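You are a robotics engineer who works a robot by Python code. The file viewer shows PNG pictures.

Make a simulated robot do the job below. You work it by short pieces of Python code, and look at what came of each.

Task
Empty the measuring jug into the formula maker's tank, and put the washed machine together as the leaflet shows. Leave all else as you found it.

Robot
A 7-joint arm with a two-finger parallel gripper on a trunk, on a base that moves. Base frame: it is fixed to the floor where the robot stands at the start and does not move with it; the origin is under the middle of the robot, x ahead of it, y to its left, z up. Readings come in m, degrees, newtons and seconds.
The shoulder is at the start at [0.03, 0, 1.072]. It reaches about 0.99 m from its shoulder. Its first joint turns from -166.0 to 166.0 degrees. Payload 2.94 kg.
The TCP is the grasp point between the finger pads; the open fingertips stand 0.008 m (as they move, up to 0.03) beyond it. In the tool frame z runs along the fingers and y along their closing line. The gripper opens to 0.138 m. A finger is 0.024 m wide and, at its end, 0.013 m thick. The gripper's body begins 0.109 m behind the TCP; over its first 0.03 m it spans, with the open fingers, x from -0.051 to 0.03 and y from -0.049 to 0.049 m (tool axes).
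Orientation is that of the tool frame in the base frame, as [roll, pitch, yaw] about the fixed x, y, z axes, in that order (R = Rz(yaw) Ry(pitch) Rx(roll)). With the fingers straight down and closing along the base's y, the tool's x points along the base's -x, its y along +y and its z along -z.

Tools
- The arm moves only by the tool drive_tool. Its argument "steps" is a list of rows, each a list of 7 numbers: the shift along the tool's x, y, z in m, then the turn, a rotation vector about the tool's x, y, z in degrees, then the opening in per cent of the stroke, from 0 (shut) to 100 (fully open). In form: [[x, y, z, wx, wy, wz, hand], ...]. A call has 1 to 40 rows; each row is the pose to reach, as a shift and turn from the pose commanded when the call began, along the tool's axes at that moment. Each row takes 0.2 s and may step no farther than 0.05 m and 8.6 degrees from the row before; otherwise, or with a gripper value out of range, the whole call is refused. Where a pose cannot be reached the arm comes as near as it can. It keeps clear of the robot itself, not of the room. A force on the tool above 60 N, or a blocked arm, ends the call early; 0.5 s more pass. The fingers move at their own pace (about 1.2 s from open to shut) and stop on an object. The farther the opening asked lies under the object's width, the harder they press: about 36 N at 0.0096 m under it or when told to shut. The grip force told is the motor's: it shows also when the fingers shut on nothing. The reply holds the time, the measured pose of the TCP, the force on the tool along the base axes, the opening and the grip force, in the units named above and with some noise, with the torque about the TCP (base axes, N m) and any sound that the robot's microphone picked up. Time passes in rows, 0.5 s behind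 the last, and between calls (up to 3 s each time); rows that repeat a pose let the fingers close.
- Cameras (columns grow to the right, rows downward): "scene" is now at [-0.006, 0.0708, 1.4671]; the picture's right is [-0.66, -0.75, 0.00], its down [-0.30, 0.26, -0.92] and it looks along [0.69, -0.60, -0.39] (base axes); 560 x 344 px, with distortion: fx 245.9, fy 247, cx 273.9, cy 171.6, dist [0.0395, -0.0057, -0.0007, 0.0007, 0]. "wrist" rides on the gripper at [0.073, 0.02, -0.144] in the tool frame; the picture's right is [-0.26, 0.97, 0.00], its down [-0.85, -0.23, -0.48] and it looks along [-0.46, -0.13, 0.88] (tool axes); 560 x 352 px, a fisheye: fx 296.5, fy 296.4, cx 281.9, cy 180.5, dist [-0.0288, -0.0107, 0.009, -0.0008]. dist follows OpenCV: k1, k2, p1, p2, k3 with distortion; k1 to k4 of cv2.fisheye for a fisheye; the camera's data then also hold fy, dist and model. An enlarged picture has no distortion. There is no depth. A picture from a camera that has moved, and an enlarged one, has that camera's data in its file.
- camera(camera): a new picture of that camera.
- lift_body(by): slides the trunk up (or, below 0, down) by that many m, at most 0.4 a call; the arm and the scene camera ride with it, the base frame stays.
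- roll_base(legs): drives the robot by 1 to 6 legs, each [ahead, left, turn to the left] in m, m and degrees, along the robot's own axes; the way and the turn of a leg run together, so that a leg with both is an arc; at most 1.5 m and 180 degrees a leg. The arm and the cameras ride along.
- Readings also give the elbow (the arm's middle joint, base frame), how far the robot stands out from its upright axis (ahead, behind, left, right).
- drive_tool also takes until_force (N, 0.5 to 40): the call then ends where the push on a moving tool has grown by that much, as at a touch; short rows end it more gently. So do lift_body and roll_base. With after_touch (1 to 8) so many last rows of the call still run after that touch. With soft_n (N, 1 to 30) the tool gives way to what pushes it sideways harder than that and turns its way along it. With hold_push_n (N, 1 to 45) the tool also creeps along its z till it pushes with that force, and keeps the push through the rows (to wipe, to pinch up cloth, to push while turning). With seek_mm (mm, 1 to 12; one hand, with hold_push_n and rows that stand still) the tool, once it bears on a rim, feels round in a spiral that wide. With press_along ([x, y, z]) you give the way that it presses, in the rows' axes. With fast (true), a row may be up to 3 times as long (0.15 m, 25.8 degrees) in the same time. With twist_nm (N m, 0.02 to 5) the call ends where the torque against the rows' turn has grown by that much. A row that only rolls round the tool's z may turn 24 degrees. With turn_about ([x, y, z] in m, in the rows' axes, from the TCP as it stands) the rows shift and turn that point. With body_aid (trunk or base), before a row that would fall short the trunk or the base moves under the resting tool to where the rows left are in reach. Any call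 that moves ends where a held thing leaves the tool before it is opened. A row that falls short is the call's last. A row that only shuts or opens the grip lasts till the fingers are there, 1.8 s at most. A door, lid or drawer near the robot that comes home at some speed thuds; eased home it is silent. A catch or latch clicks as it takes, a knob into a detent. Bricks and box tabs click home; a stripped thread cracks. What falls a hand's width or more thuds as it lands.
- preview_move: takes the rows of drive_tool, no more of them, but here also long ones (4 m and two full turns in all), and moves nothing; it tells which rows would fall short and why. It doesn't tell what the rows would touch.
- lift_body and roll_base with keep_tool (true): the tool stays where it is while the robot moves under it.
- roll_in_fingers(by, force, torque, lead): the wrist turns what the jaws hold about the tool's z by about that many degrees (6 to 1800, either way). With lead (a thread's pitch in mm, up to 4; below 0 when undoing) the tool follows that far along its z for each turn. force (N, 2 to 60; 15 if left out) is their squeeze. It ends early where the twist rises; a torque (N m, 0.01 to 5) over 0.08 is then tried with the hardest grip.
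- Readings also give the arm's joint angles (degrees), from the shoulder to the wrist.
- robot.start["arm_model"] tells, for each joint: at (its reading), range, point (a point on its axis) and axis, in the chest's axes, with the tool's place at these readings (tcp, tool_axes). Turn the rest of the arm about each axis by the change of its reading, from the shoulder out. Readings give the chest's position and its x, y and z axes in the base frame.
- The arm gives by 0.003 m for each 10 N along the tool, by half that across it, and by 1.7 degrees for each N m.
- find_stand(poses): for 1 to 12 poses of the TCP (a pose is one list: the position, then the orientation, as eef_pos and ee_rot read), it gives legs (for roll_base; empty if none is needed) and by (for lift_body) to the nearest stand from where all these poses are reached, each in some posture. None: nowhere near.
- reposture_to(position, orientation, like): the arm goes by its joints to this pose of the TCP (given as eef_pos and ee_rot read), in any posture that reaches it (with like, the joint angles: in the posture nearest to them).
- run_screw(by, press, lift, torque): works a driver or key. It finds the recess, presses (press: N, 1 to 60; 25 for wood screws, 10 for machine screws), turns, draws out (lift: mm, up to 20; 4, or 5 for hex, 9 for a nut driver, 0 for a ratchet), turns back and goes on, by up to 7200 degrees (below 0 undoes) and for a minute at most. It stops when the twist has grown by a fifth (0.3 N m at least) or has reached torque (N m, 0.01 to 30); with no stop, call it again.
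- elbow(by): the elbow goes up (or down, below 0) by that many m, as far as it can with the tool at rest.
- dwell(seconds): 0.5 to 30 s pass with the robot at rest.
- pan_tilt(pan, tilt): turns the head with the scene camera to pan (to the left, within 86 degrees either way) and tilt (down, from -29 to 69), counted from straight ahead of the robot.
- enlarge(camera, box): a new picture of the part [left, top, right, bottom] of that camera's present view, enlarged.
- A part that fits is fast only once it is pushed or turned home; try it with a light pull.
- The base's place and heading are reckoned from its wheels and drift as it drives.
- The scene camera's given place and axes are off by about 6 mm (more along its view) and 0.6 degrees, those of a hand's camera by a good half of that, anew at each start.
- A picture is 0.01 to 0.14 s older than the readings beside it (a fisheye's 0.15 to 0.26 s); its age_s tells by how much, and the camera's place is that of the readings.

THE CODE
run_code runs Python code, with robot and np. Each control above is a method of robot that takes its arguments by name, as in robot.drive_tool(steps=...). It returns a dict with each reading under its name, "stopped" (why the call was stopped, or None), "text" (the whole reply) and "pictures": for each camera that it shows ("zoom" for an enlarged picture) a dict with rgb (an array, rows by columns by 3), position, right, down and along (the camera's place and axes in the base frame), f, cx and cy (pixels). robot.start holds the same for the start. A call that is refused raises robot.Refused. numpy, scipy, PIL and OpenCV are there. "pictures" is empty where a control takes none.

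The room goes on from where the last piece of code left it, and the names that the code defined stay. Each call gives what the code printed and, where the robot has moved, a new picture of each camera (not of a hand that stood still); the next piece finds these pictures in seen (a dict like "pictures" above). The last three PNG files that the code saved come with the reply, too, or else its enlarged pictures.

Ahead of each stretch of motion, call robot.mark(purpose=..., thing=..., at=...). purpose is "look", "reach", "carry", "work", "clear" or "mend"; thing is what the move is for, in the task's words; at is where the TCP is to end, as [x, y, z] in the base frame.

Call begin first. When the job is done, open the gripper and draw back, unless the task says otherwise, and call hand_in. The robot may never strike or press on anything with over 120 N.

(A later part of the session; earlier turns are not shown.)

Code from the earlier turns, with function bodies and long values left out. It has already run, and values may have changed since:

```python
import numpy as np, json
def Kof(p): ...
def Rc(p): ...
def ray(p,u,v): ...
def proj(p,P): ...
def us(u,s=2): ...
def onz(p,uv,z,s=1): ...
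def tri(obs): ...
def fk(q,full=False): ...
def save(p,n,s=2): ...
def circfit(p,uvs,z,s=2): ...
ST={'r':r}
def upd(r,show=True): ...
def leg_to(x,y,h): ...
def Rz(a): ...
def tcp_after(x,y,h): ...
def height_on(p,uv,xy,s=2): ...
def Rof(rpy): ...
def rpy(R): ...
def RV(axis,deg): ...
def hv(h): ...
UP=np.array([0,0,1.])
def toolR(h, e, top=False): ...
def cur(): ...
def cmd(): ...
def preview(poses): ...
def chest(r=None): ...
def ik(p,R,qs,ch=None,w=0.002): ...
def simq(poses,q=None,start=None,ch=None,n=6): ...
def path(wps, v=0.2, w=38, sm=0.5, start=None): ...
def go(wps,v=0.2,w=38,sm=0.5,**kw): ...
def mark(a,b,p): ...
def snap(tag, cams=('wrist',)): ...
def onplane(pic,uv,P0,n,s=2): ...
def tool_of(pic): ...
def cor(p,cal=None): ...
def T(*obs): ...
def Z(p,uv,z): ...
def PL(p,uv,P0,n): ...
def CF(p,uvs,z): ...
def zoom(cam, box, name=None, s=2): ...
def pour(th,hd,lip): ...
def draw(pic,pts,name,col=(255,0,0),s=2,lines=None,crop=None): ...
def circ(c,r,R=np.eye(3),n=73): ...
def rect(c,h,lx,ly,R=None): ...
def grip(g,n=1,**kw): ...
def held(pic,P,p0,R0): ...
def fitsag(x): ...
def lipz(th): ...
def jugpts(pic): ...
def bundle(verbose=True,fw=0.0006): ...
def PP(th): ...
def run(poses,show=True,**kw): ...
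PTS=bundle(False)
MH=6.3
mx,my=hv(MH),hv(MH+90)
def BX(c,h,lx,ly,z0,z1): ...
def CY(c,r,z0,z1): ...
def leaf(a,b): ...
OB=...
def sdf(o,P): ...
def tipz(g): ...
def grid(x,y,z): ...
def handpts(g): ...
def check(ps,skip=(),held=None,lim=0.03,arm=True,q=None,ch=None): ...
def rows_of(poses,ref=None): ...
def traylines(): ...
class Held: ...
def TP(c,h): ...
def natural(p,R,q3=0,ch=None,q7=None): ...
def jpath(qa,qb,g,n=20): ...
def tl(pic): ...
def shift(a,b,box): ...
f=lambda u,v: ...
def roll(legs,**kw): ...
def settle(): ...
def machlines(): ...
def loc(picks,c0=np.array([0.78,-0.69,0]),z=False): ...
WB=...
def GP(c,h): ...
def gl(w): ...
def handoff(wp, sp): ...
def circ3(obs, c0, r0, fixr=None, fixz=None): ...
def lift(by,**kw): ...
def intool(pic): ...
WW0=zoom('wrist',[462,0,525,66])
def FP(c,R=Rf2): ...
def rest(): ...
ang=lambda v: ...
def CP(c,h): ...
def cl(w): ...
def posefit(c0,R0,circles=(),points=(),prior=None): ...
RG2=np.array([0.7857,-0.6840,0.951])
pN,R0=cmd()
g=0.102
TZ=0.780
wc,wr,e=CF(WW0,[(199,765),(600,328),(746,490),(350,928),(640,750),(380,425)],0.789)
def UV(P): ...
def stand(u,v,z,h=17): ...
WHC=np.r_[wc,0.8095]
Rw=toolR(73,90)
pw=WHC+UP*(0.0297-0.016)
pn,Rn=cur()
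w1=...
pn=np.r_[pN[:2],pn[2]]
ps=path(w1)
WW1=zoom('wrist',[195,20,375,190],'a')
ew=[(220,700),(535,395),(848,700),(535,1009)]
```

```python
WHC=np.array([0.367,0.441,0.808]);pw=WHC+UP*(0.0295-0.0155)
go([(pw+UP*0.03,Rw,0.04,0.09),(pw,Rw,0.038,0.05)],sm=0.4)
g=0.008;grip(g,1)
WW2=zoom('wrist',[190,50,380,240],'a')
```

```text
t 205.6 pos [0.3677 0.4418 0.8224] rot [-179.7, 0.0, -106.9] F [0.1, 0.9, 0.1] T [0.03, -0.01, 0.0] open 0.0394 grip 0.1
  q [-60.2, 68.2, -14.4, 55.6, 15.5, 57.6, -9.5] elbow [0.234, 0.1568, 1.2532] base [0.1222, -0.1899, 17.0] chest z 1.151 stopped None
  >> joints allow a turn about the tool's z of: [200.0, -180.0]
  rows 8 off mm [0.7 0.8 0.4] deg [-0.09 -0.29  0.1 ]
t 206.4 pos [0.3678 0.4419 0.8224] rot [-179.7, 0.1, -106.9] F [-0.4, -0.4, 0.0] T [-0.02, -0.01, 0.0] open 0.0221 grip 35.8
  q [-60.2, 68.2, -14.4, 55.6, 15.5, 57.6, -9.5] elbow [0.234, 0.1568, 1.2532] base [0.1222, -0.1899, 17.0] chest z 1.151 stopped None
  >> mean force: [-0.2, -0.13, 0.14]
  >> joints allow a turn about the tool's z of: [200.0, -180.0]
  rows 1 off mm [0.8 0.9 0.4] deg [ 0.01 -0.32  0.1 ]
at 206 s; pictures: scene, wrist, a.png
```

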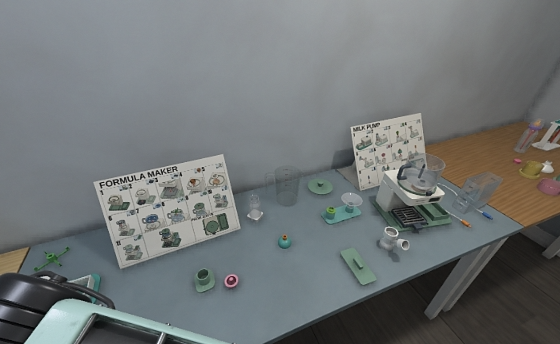

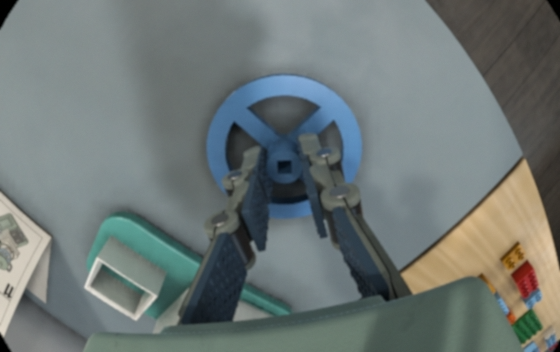

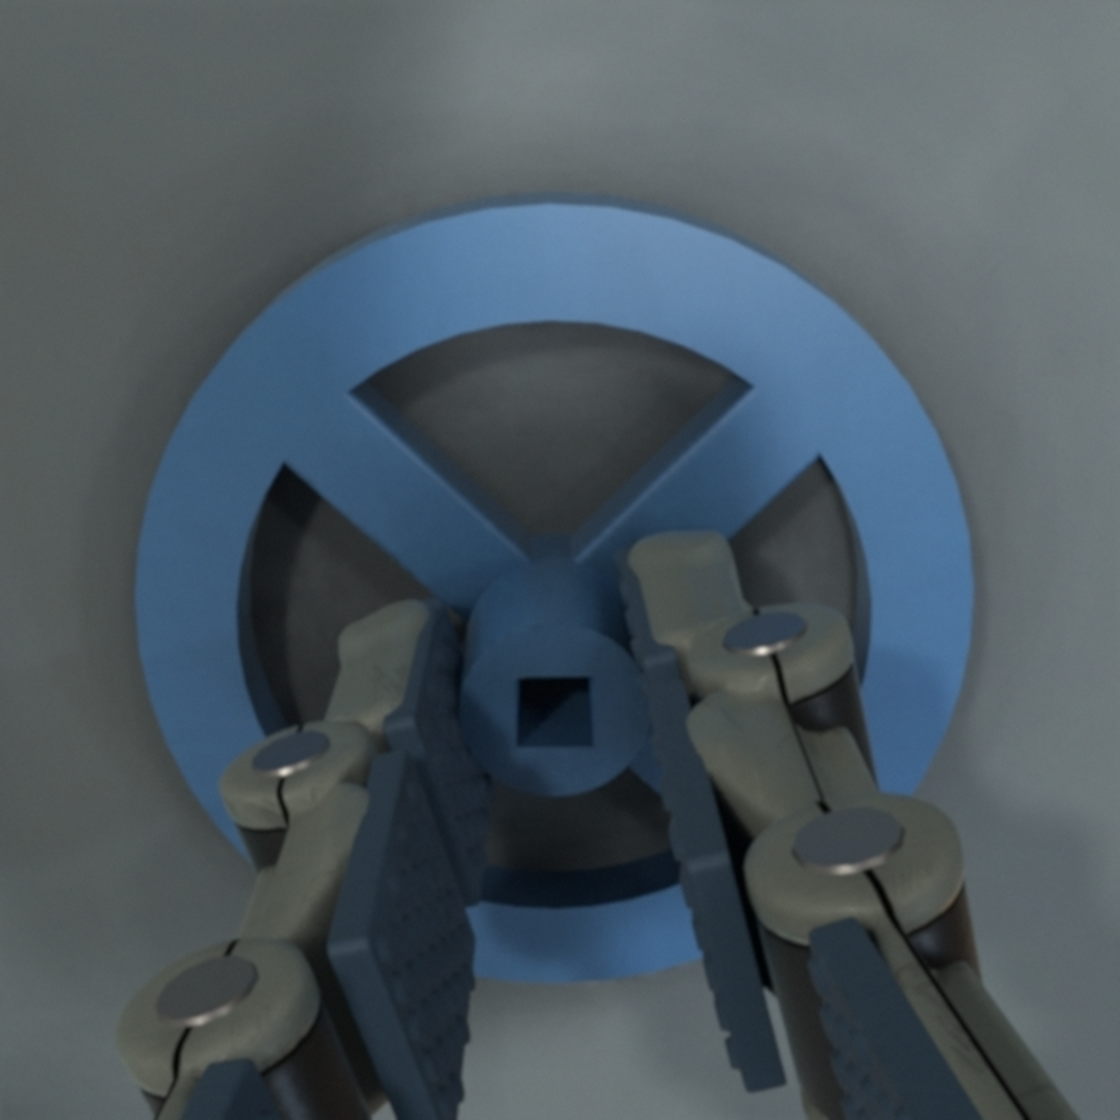

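```python
ew2=[(135,595),(555,203),(974,595),(555,982)]
x=circ3([(WW2,ew2)],WHC-UP*0.0205,0.053,fixr=0.053);print(height_on(cor(WW2),(555,711),x))
wy=ang(Z(WW2,(786,421),x[2])-Z(WW2,(316,427),x[2]))-135;print(wy)
HW=Held(x[:3]-UP*0.008,wy,*tool_of(WW2));print(HW.c)
mark('carry','wheel',RG2+UP*0.075)
go([(pw+UP*0.04,Rw,g,0.1),(pw+UP*0.14+[0.02,-0.05,0],Rw,g)],show=False)
roll([[0,-0.40,0]]);settle()
SM2=zoom('scene',[285,150,400,275]);draw(SM2,[WB(PTS[k]) for k in ('lrail','rrail','sFL','sFR','dot','lc','t8','t2')]+[RG2+UP*0.092],'a')
```

```text
circ [0.3668 0.4411 0.7885 0.053 ] max mm 0.15
[0.3668 0.4411 0.8087]
13.253459314035467
[0.001  0.0001 0.0421]
t 212.5 pos [0.5072 0.009  0.9649] rot [-179.8, 0.1, -106.9] F [-0.2, -0.4, -0.5] T [0.0, 0.0, -0.01] open 0.0214 grip 35.8
  q [-59.6, 48.9, -16.6, 69.3, 13.7, 63.5, -13.5] elbow [0.346, -0.281, 1.3609] base [0.2405, -0.5693, 17.4] chest z 1.1504 stopped None
at 213 s; pictures: scene, wrist, a.png
```

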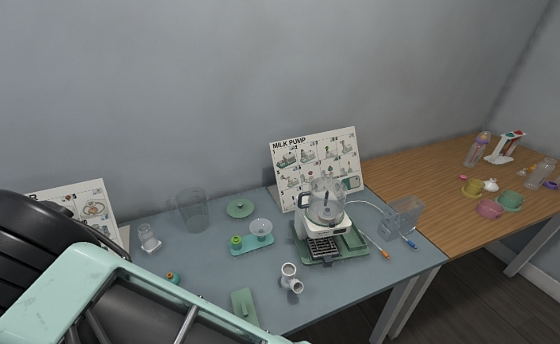

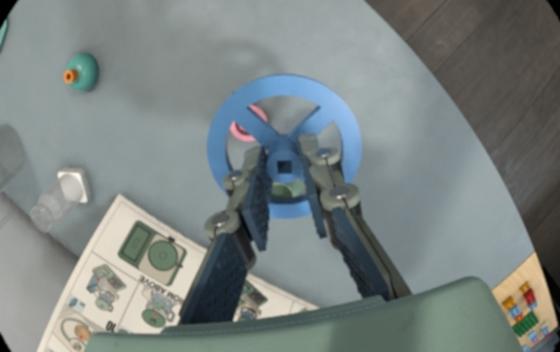

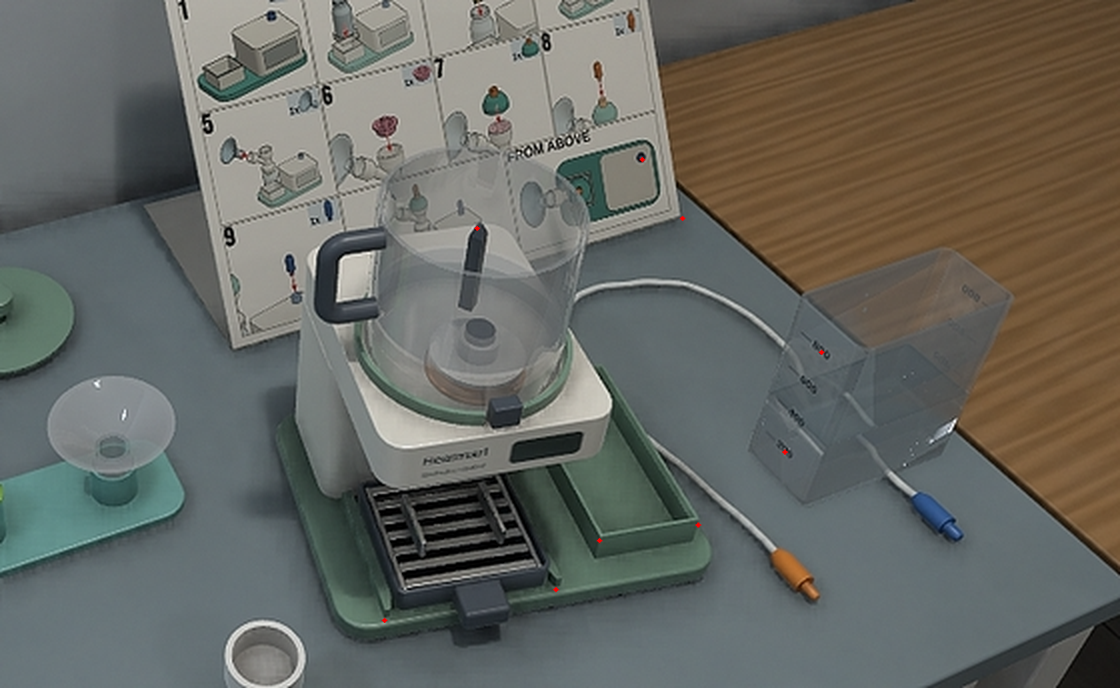

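```python
RG3=RG2+[0.0022,-0.0008,0]
def WP(c,h=MH+0.0): return (*HW.tool(c,h),g)
hW=MH-90
Wpts=HW.pts(circ([0,0,0],0.053,n=13))
wps=[WP([0.63,-0.25,1.04],-25),WP(RG3+[-0.03,0.15,0.14],-68),WP(RG3+UP*0.14,hW)+(0.15,),WP(RG3+UP*0.116,hW)+(0.05,)]
ps=path(wps);check(ps,held=(0.022,Wpts));run(ps);rest();settle()
WW3=zoom('wrist',[190,30,380,220])
def wl(w,c0):
    c,R=HW.at(*tool_of(w));return [circ(c+R[:,2]*0.008,0.053,R),circ(c0+UP*0.008,0.064),circ(c0+UP*0.104,0.058),rect(c0+UP*0.032,MH+45,0.008,0.008)]
draw(WW3,None,'a',lines=wl(WW3,RG3));save(WW3,'b')
```

```text
rows 26 near {'cont': (0.012, 25), 'chandle': (0.0238, 25)}
  ik err 0.0 q end [ -2.  34. -50.  82.  26.  76.  -8.] min [-60.  18. -50.  71.  12.  61. -13.] max [ -2.  48. -17. 100.  26.  78.  -3.]
t 218.0 pos [ 0.7904 -0.6845  1.1075] rot [-179.8, -0.1, 156.0] F [0.6, -0.2, -0.4] T [0.02, 0.0, -0.04] open 0.0214 grip 35.7
  q [-1.7, 33.9, -48.8, 82.0, 25.3, 75.6, -7.3] elbow [0.4856, -0.516, 1.4356] base [0.2405, -0.5692, 17.4] chest z 1.1502 stopped None
  >> joints allow a turn about the tool's z of: [200.0, -180.0]
  rows 26 off mm [ 1.5  0.5 -1.6] deg [ 0.17  0.09 -0.17]
at 219 s; pictures: scene, wrist, a.png, b.png
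```

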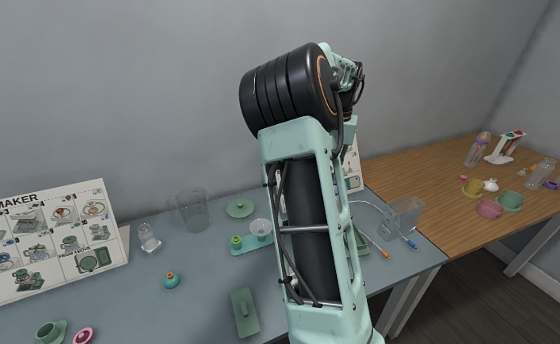

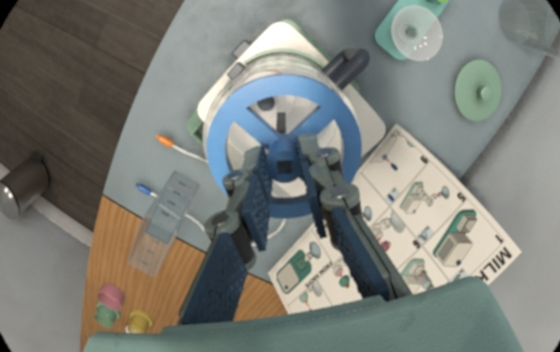

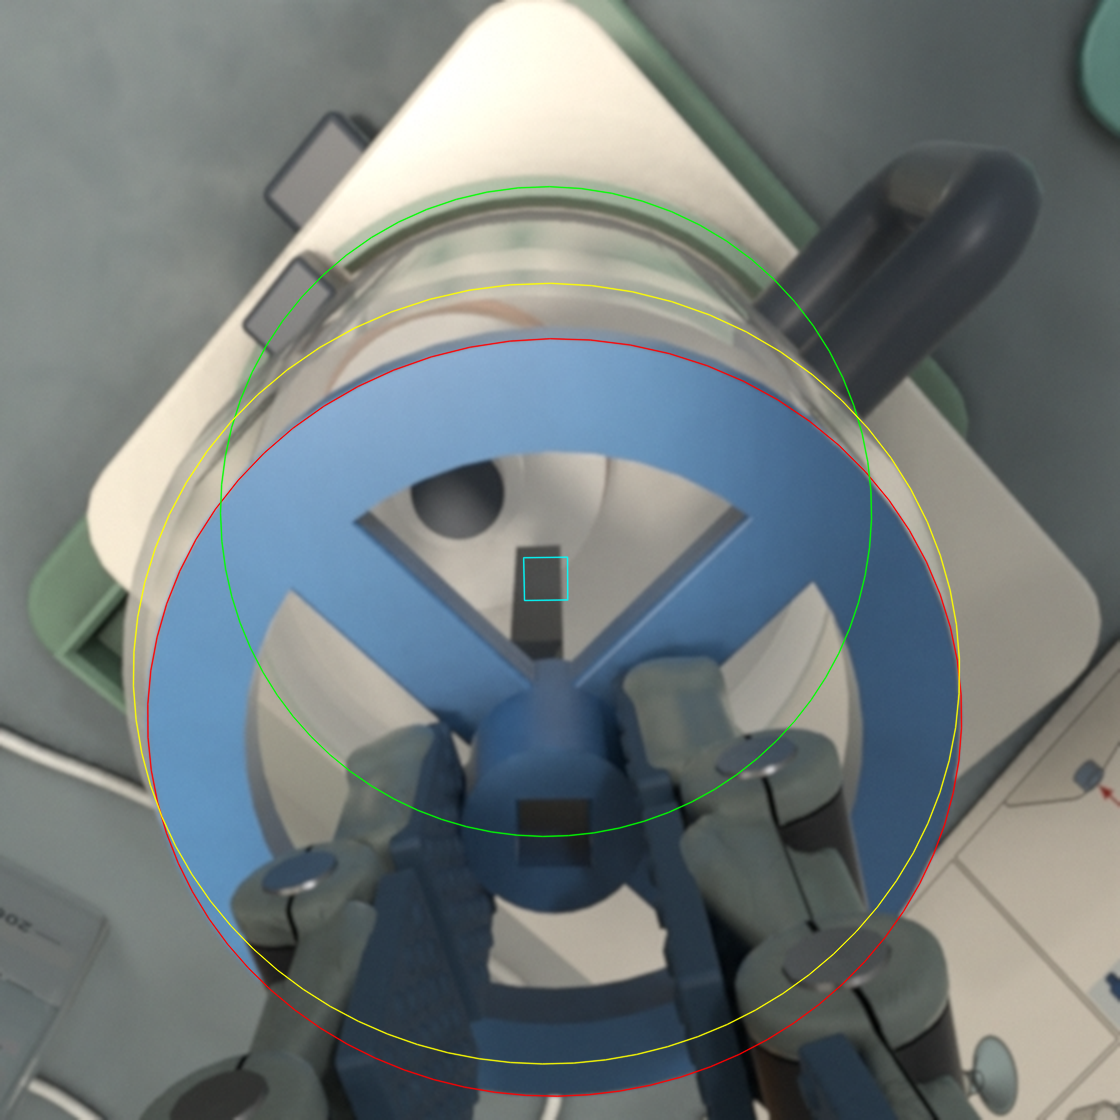

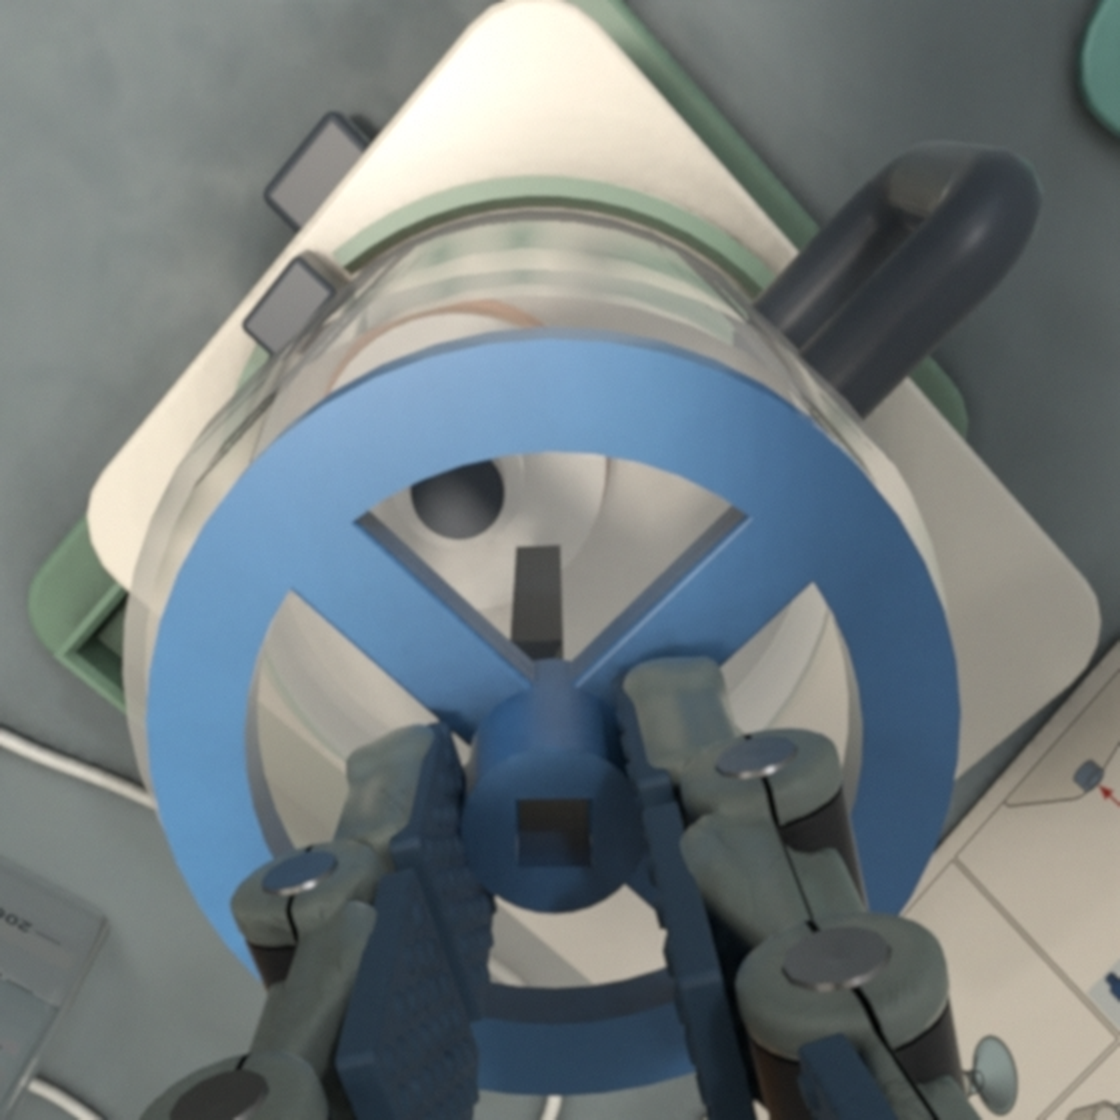

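```python
def shaftpts(pic):
    # the two corners of the shaft's face that looks at the camera (picture left, right), in the container's frame (x = MH)
    out=[]
    for k in range(4):
        P=Rz(90*k)@np.array([0.00566,0,0.032]);out.append((proj(cor(pic),RG3+Rz(MH)@P)[0],P))
    out.sort(key=lambda a:a[0][1]);o=sorted(out[:2],key=lambda a:a[0][0]);return o[0][1],o[1][1]
sl,sr=shaftpts(WW3)
cC,RC=posefit(RG3,Rz(MH),[(WW3,0.104,0.058,[(123,660),(540,270),(935,560),(150,520),(140,770)]),(WW3,0,0.058,[(540,211),(680,243)])],[(WW3,sl,(516,547)),(WW3,sr,(560,545)),(WW3,[-0.0205,0,0.032],(458,493))],prior=[1e-4,1e-4,0.3,10,10,1e-4])
c,R=HW.at(*tool_of(WW3));print(c,rpy(R),(cC-c)*1000,ang(Z(WW3,(562,641),1.037)-Z(WW3,(511,642),1.037)),ang(Z(WW3,(590,799),1.09)-Z(WW3,(518,800),1.09)))
```

```text
pose [ 0.7859 -0.6846  0.9506] axis tilt deg [ 0. -0.] yaw 7.1 max mm 0.5
[ 0.7879 -0.6834  1.0641] [ -0.1388   0.0285 -83.7446] [  -2.0014   -1.2241 -113.5806] 51.71491304284183 51.43838765766838
at 219 s; pictures: none, as the robot has not moved
```

```python
go([WP(cC+UP*0.1105,hW)+(0.012,),WP(cC+UP*0.100,hW)+(0.018,)],sm=0.2,until_force=3)
WW4=zoom('wrist',[190,30,380,220]);draw(WW4,None,'a',lines=wl(WW4,cC));print((HW.at(*tool_of(WW4))[0]-cC)*1000)
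```

```text
t 220.2 pos [ 0.7879 -0.6859  1.0935] rot [-179.8, -0.1, 156.1] F [0.3, -1.0, -0.6] T [-0.01, -0.01, -0.01] open 0.0214 grip 35.4
  q [-1.5, 34.3, -48.3, 83.9, 25.7, 73.4, -7.9] elbow [0.4881, -0.5181, 1.4347] base [0.2405, -0.5692, 17.4] chest z 1.1502 stopped None
  >> joints allow a turn about the tool's z of: [200.0, -180.0]
  rows 6 off mm [ 1.1 -1.   0.9] deg [ 0.17  0.09 -0.07]
[ 1.1286  0.4194 99.1596]
at 220 s; pictures: scene, wrist, a.png
```

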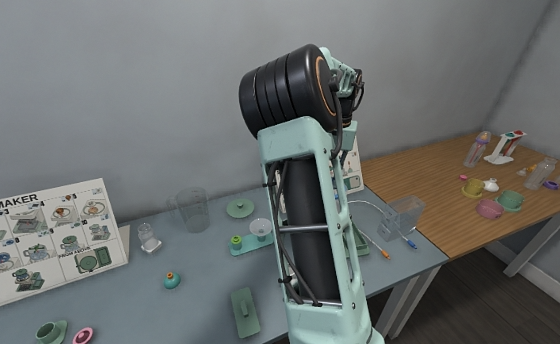

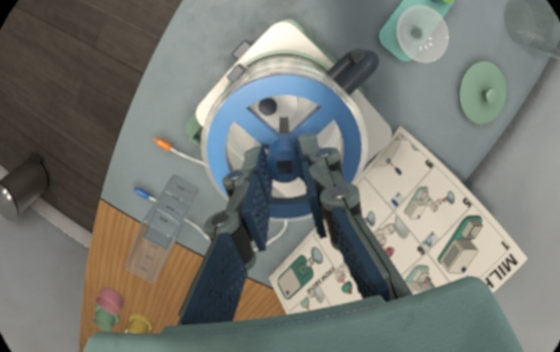

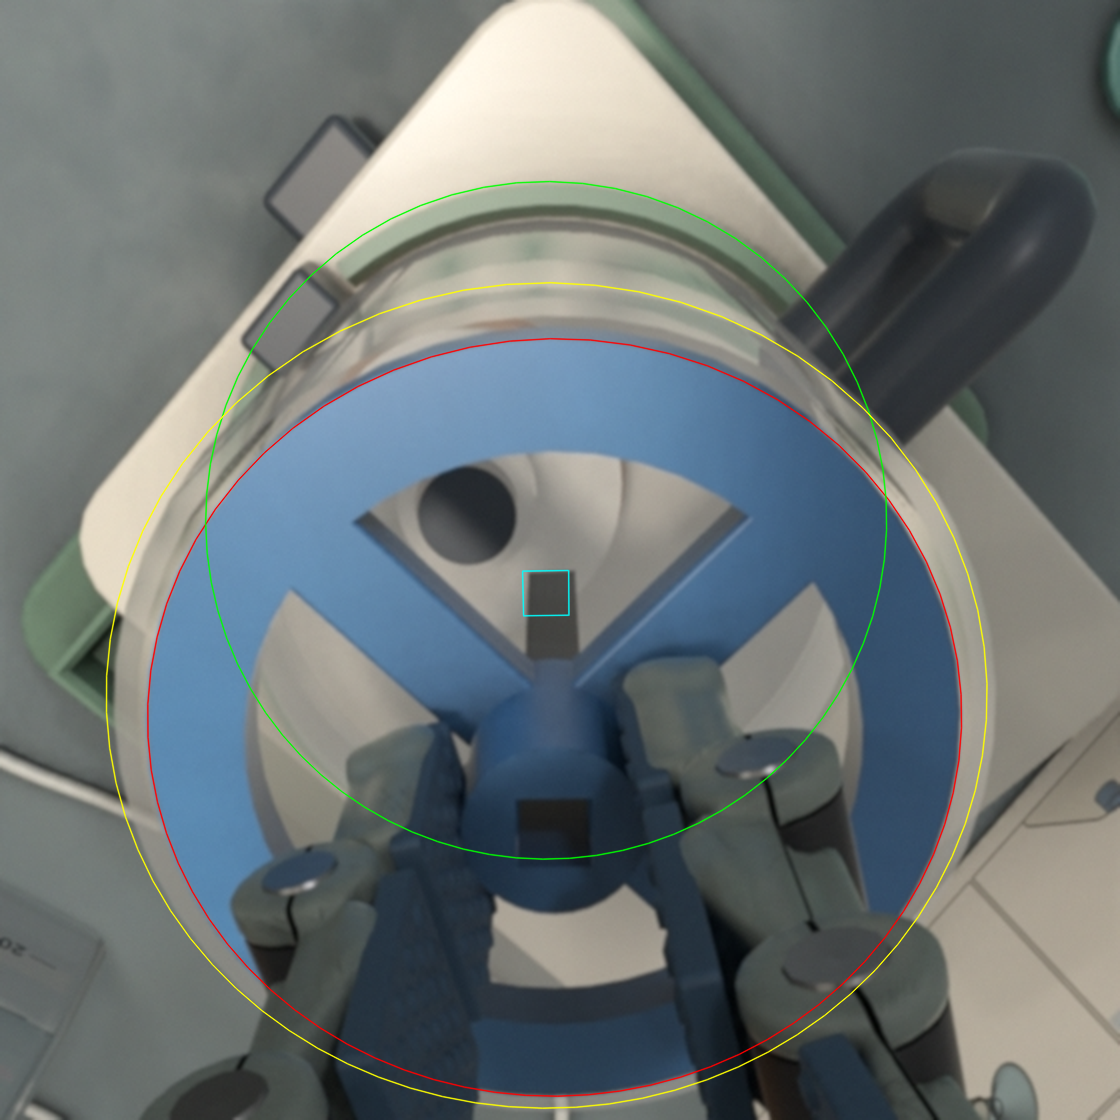

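```python
p0,R0=cmd()
go([(p0-UP*0.071,R0,g,0.022)],sm=0.2,until_force=7,soft_n=2)
print('wheel bottom',(HW.at(*cur())[0]-cC)*1000)
WW5=zoom('wrist',[190,50,380,240],'a')
```

```text
t 224.5 pos [ 0.7872 -0.6866  1.0256] rot [-179.8, 0.0, 156.0] F [0.3, 0.5, 0.3] T [0.06, -0.04, -0.01] open 0.0214 grip 35.7
  q [-0.1, 37.8, -45.1, 89.6, 28.4, 64.6, -10.1] elbow [0.5036, -0.5136, 1.4209] base [0.2405, -0.5692, 17.4] chest z 1.1501 stopped stopped in row 18: the force on the tool changed by as much as was asked; the commanded pose now lies on the row's line, as far along as the tool got
  >> joints allow a turn about the tool's z of: [200.0, -220.0]
  >> stopped in row 18: the force on the tool changed by as much as was asked; the commanded pose now lies on the row's line, as far along as the tool got
wheel bottom [ 0.3781 -1.6331 32.9887]
at 225 s; pictures: scene, wrist, a.png
```

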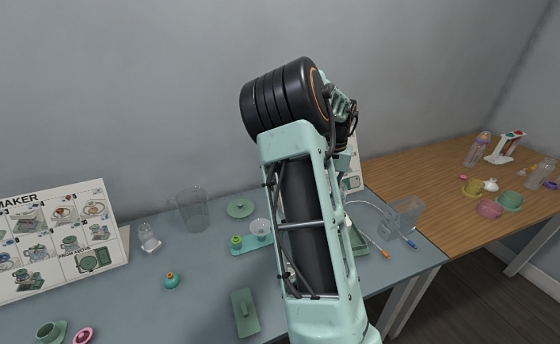

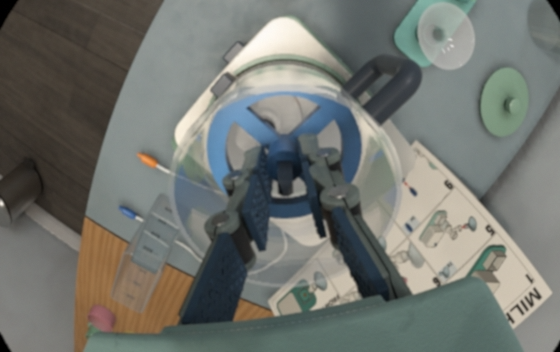

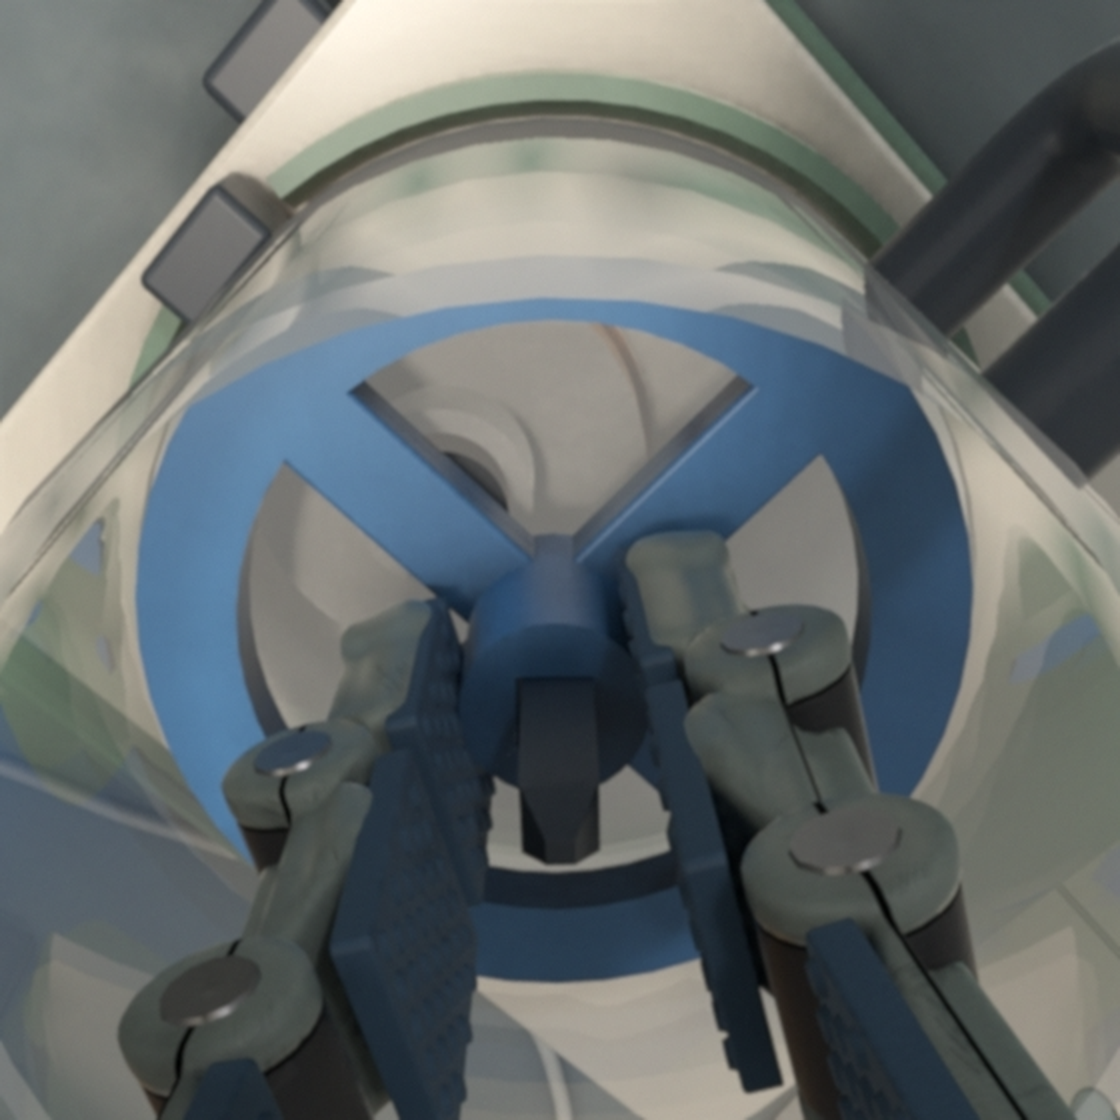

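```python
def press(thing,ds,g_):
    settle();pN,R0=cmd();mark('work',thing,pN)
    run([(pN-UP*d,R0,g_) for d in ds]);return pN,R0
pN,R0=press('wheel',(0.002,0.004,0.006,0.008,0.01,0.0115),g)
print('wheel bottom',(HW.at(*cur())[0]-cC)*1000)
SC_=np.array([0.701,0.6275,0.801]);Rs=toolR(25,80);tipS=SC_-UP*0.0125;psr=tipS-Rs[:,2]*0.0295
u0,v0=UV(chest()[0]);print(u0,v0);sh=hv(17)*(0.12-u0)+hv(107)*(0.25-v0)
preS=psr+UP*0.14-hv(25)*0.12
w1=[(pN+UP*0.085,R0,0.034,0.1),(preS-sh+UP*0.16,Rs,0.04)]
print(preS,preS-sh)
```

```text
t 226.0 pos [ 0.7874 -0.6867  1.0255] rot [-179.9, 0.3, 156.1] F [-1.1, 1.4, 24.6] T [0.07, 0.07, 0.0] open 0.0214 grip 35.8
  q [0.1, 38.0, -44.8, 89.5, 28.6, 64.3, -10.2] elbow [0.5064, -0.5123, 1.4187] base [0.2405, -0.5691, 17.4] chest z 1.15 stopped None
  >> joints allow a turn about the tool's z of: [200.0, -220.0]
  rows 6 off mm [ 1.  -1.6 12.3] deg [ 0.04 -0.42  0.03]
wheel bottom [ 0.8086 -1.7568 32.8839]
0.06159675535012381 -0.6152945958891051
[0.5876 0.5746 0.9576] [ 0.7847 -0.2699  0.9576]
at 226 s; pictures: scene, wrist
```

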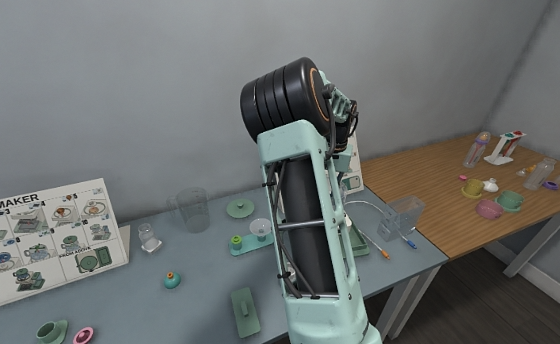

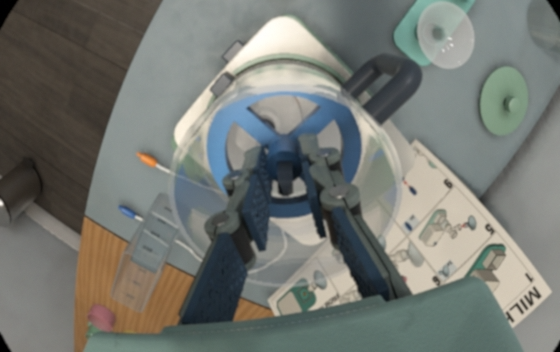

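```python
def release(thing,pN,R0,g_,go_,to):
    mark('clear',thing,to);pn=np.r_[pN[:2],cur()[0][2]]
    run([(pn-UP*0.005,R0,g_),(pn-UP*0.0005,R0,g_),(pn-UP*0.0005,R0,go_)],show=False)
release('wheel',pN,R0,g,0.033,pN+UP*0.09)
ps=path([(pN+UP*0.095,R0,0.033,0.1),(pN+UP*0.1+hv(107)*0.12,toolR(5,85),0.04)]);check(ps,skip=('cont',))
run(ps[:5],show=False);mark('reach','stirrer',psr);run(ps[5:],show=False)
roll([[0.058,0.865,0]]);settle()
SS=zoom('scene',[150,160,260,240],'a');print(proj(cor(SS),SC_)*2)
```

```text
rows 12 near {'chandle': (0.0173, 0)}
  ik err 0.0 q end [-17.  18. -43.  97.  15.  65. -18.] min [-17.  18. -47.  83.  15.  65. -18.] max [ -0.  38. -43.  97.  28.  75.  -7.]
t 238.3 pos [0.5465 0.2764 1.1257] rot [-179.8, 4.8, -173.7] F [-0.3, -0.1, -0.2] T [-0.06, 0.04, 0.01] open 0.0403 grip 0.1
  q [-16.4, 18.3, -43.4, 96.6, 14.8, 65.8, -18.4] elbow [0.1885, 0.3336, 1.4843] base [0.0345, 0.2665, 18.6] chest z 1.1503 stopped None
[[483.5825 552.6871]]
at 238 s; pictures: scene, wrist, a.png
```

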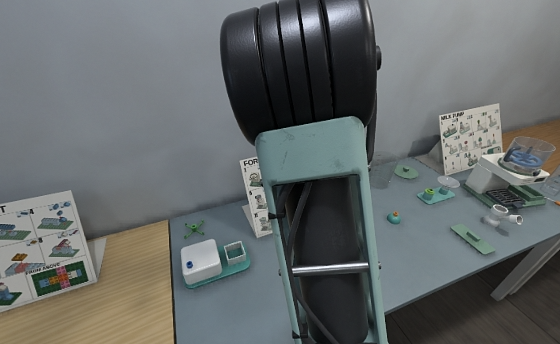

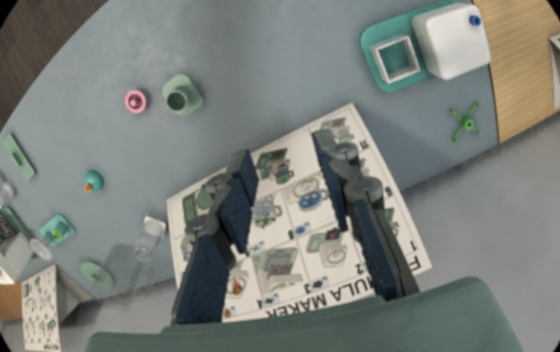

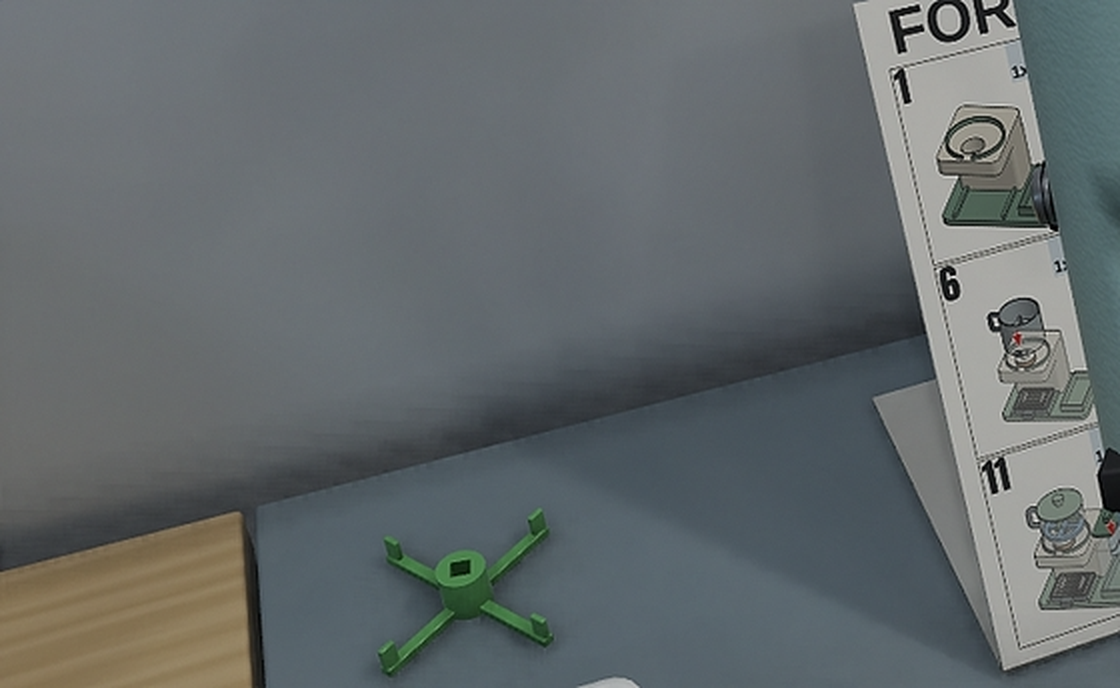

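```python
WS1=zoom('wrist',[425,85,505,160],'a')
SW=zoom('scene',[480,130,560,215],'b')
SC_=Z(SS,(461,568),0.801);print(SC_,proj(cor(WS1),SC_)*2)
t=np.array([Z(SS,uv,0.783) for uv in [(389,553),(547,528),(551,638),(385,670)]]);print(t.mean(0),ang(t[0]-t[2]),ang(t[3]-t[1]))
print('leaflet',Z(SS,(1004,671),0.781))
```

```text
[0.6926 0.6363 0.801 ] [[512.7749 636.8668]]
[0.6923 0.6362 0.783 ] 56.05488006154089 144.56648122659442
leaflet [0.6337 0.3915 0.781 ]
at 238 s; pictures: a.png, b.png
```

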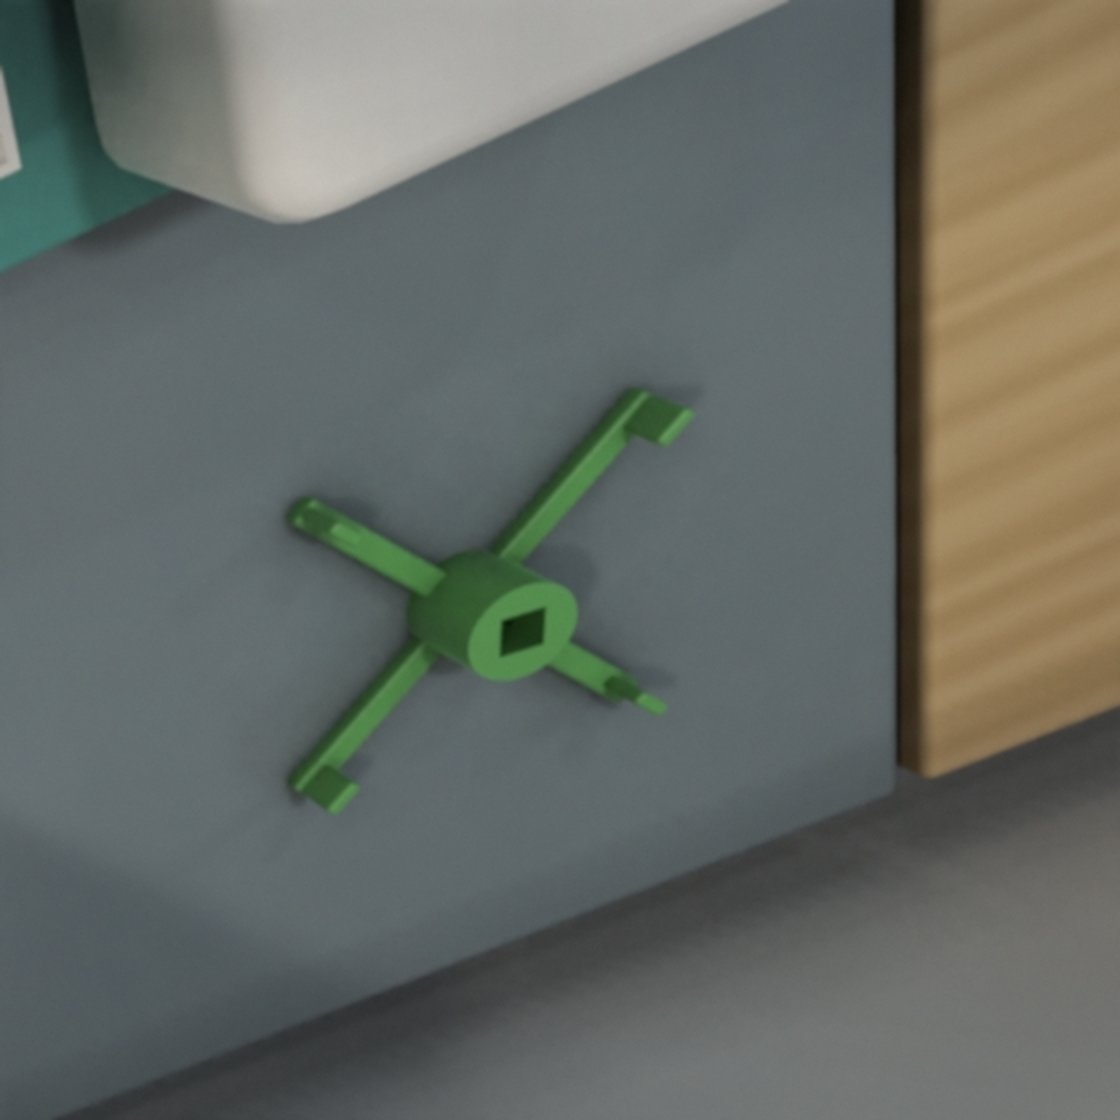

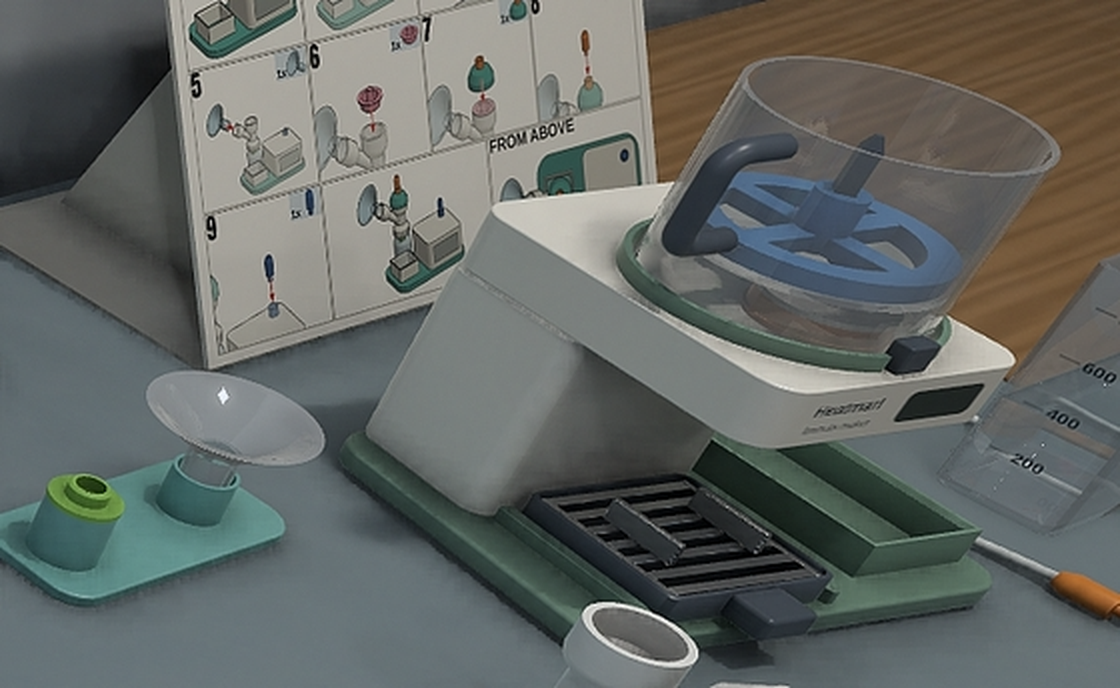

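```python
print(T((SS,(461,568)),(WS1,(523,632))),Z(WS1,(523,632),0.801))
SC_=(Z(WS1,(523,632),0.801)+SC_)/2;Rs=toolR(25,79);tipS=SC_-UP*0.0125;psr=tipS-Rs[:,2]*0.0295
OB['leaf1']=leaf((0.634,0.392),(0.78,0.0));OB['motor']=BX((0.555,0.53),12,0.13,0.24,TZ,0.875)
ps=path([((0.6,0.5,1.05),toolR(20,80),0.04),(psr+UP*0.1,Rs,0.04),(psr+UP*0.04,Rs,0.04,0.1)]);q=check(ps+[(psr,Rs,0.04)],lim=0.05);rr=preview(ps+[(psr,Rs,0.04)])
if 'every row' in rr['text']:
    run(ps);rest();settle();WS2=zoom('wrist',[205,45,365,205],'a')
```

```text
(array([0.6898, 0.6353, 0.8043]), [0.0003, 0.0003]) [0.6917 0.6381 0.801 ]
rows 18 near {'table': (0.0028, 17)}
  ik err 0.0 q end [-22.  73. -24.  50.  28.  50.  -7.] min [-27.  19. -43.  50.  15.  50. -18.] max [-17.  73. -24.  97.  28.  65.  -6.]
every row is in reach
t 242.0 pos [0.6871 0.6357 0.8582] rot [180.0, 11.1, -155.0] F [0.4, 0.2, -0.3] T [-0.02, 0.02, -0.03] open 0.0403 grip 0.0
  q [-21.8, 68.6, -23.5, 51.5, 25.6, 52.8, -5.6] elbow [0.3369, 0.4883, 1.2527] base [0.0345, 0.2666, 18.6] chest z 1.1503 stopped None
  >> joints allow a turn about the tool's z of: [190.0, -190.0]
  rows 17 off mm [0.  0.9 0.7] deg [ 0.04 -0.09  0.  ]
at 242 s; pictures: scene, wrist, a.png
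```

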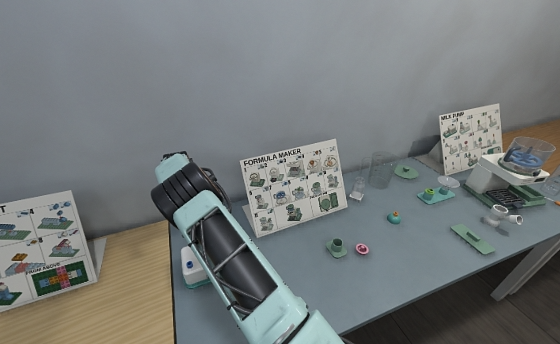

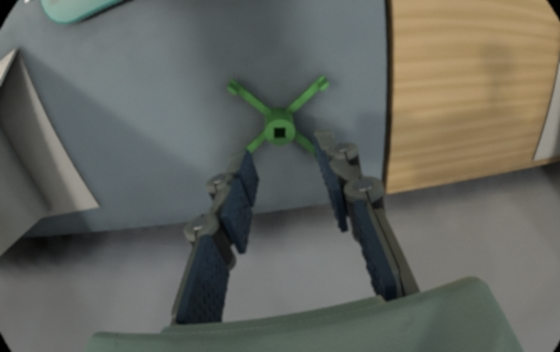

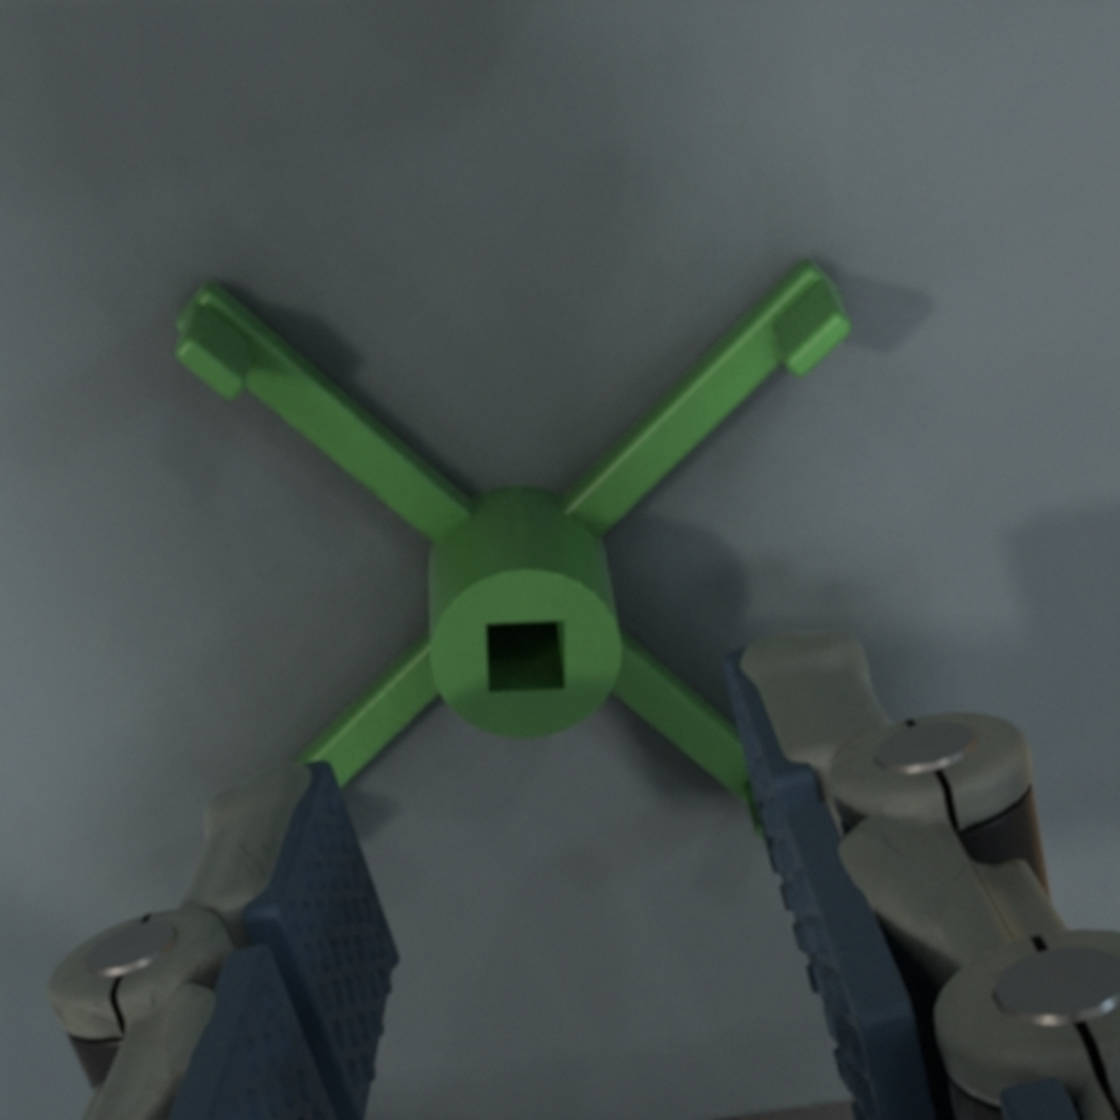

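```python
eh=[(431,655),(622,655),(526,570),(526,738)]
x=circ3([(WS2,eh)],SC_,0.0111,fixr=0.0111);t_=T((WS1,(523,632)),(WS2,(526,656)));print(t_)
zt=(x[2]+t_[0][2])/2;SC_=Z(WS2,(526,656),zt);print(SC_,'hub height',zt-height_on(cor(WS2),(522,487),SC_+0.0111*hv(190))[2])
if abs(zt-0.801)<0.004:
    tipS=SC_-UP*0.0125+hv(25)*0.001;psr=tipS-Rs[:,2]*0.0295
    go([(psr+UP*0.02,Rs,0.038,0.06),(psr,Rs,0.036,0.04)],sm=0.3)
    g=0.008;grip(g,1)
    WS3=zoom('wrist',[195,60,375,235],'a')
```

```text
circ [0.6908 0.6379 0.8006 0.0111] max mm 0.03
(array([0.6911, 0.6378, 0.8011]), [0.0005, 0.0005])
[0.6906 0.6377 0.8008] hub height 0.02135314366976926
t 243.9 pos [0.6849 0.634  0.8166] rot [180.0, 11.1, -155.0] F [0.7, -0.1, -0.4] T [-0.04, 0.02, 0.04] open 0.0375 grip 0.1
  q [-22.0, 72.2, -24.1, 51.7, 28.1, 49.4, -6.9] elbow [0.3394, 0.4947, 1.2296] base [0.0345, 0.2666, 18.6] chest z 1.1503 stopped None
  >> joints allow a turn about the tool's z of: [190.0, -190.0]
  rows 6 off mm [-1.5 -1.8 -0.7] deg [ 0.04 -0.09  0.  ]
t 244.6 pos [0.6849 0.6338 0.8164] rot [180.0, 11.1, -155.0] F [-0.3, -0.2, -0.1] T [0.0, 0.0, -0.02] open 0.0214 grip 35.7
  q [-22.0, 72.2, -24.1, 51.8, 28.1, 49.4, -6.9] elbow [0.3394, 0.4947, 1.2296] base [0.0345, 0.2666, 18.6] chest z 1.1503 stopped None
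  >> mean force: [0.04, 0.03, 0.13]
  >> joints allow a turn about the tool's z of: [190.0, -190.0]
  rows 1 off mm [-1.5 -2.  -0.9] deg [ 0.04 -0.09  0.  ]
at 245 s; pictures: scene, wrist, a.png
```

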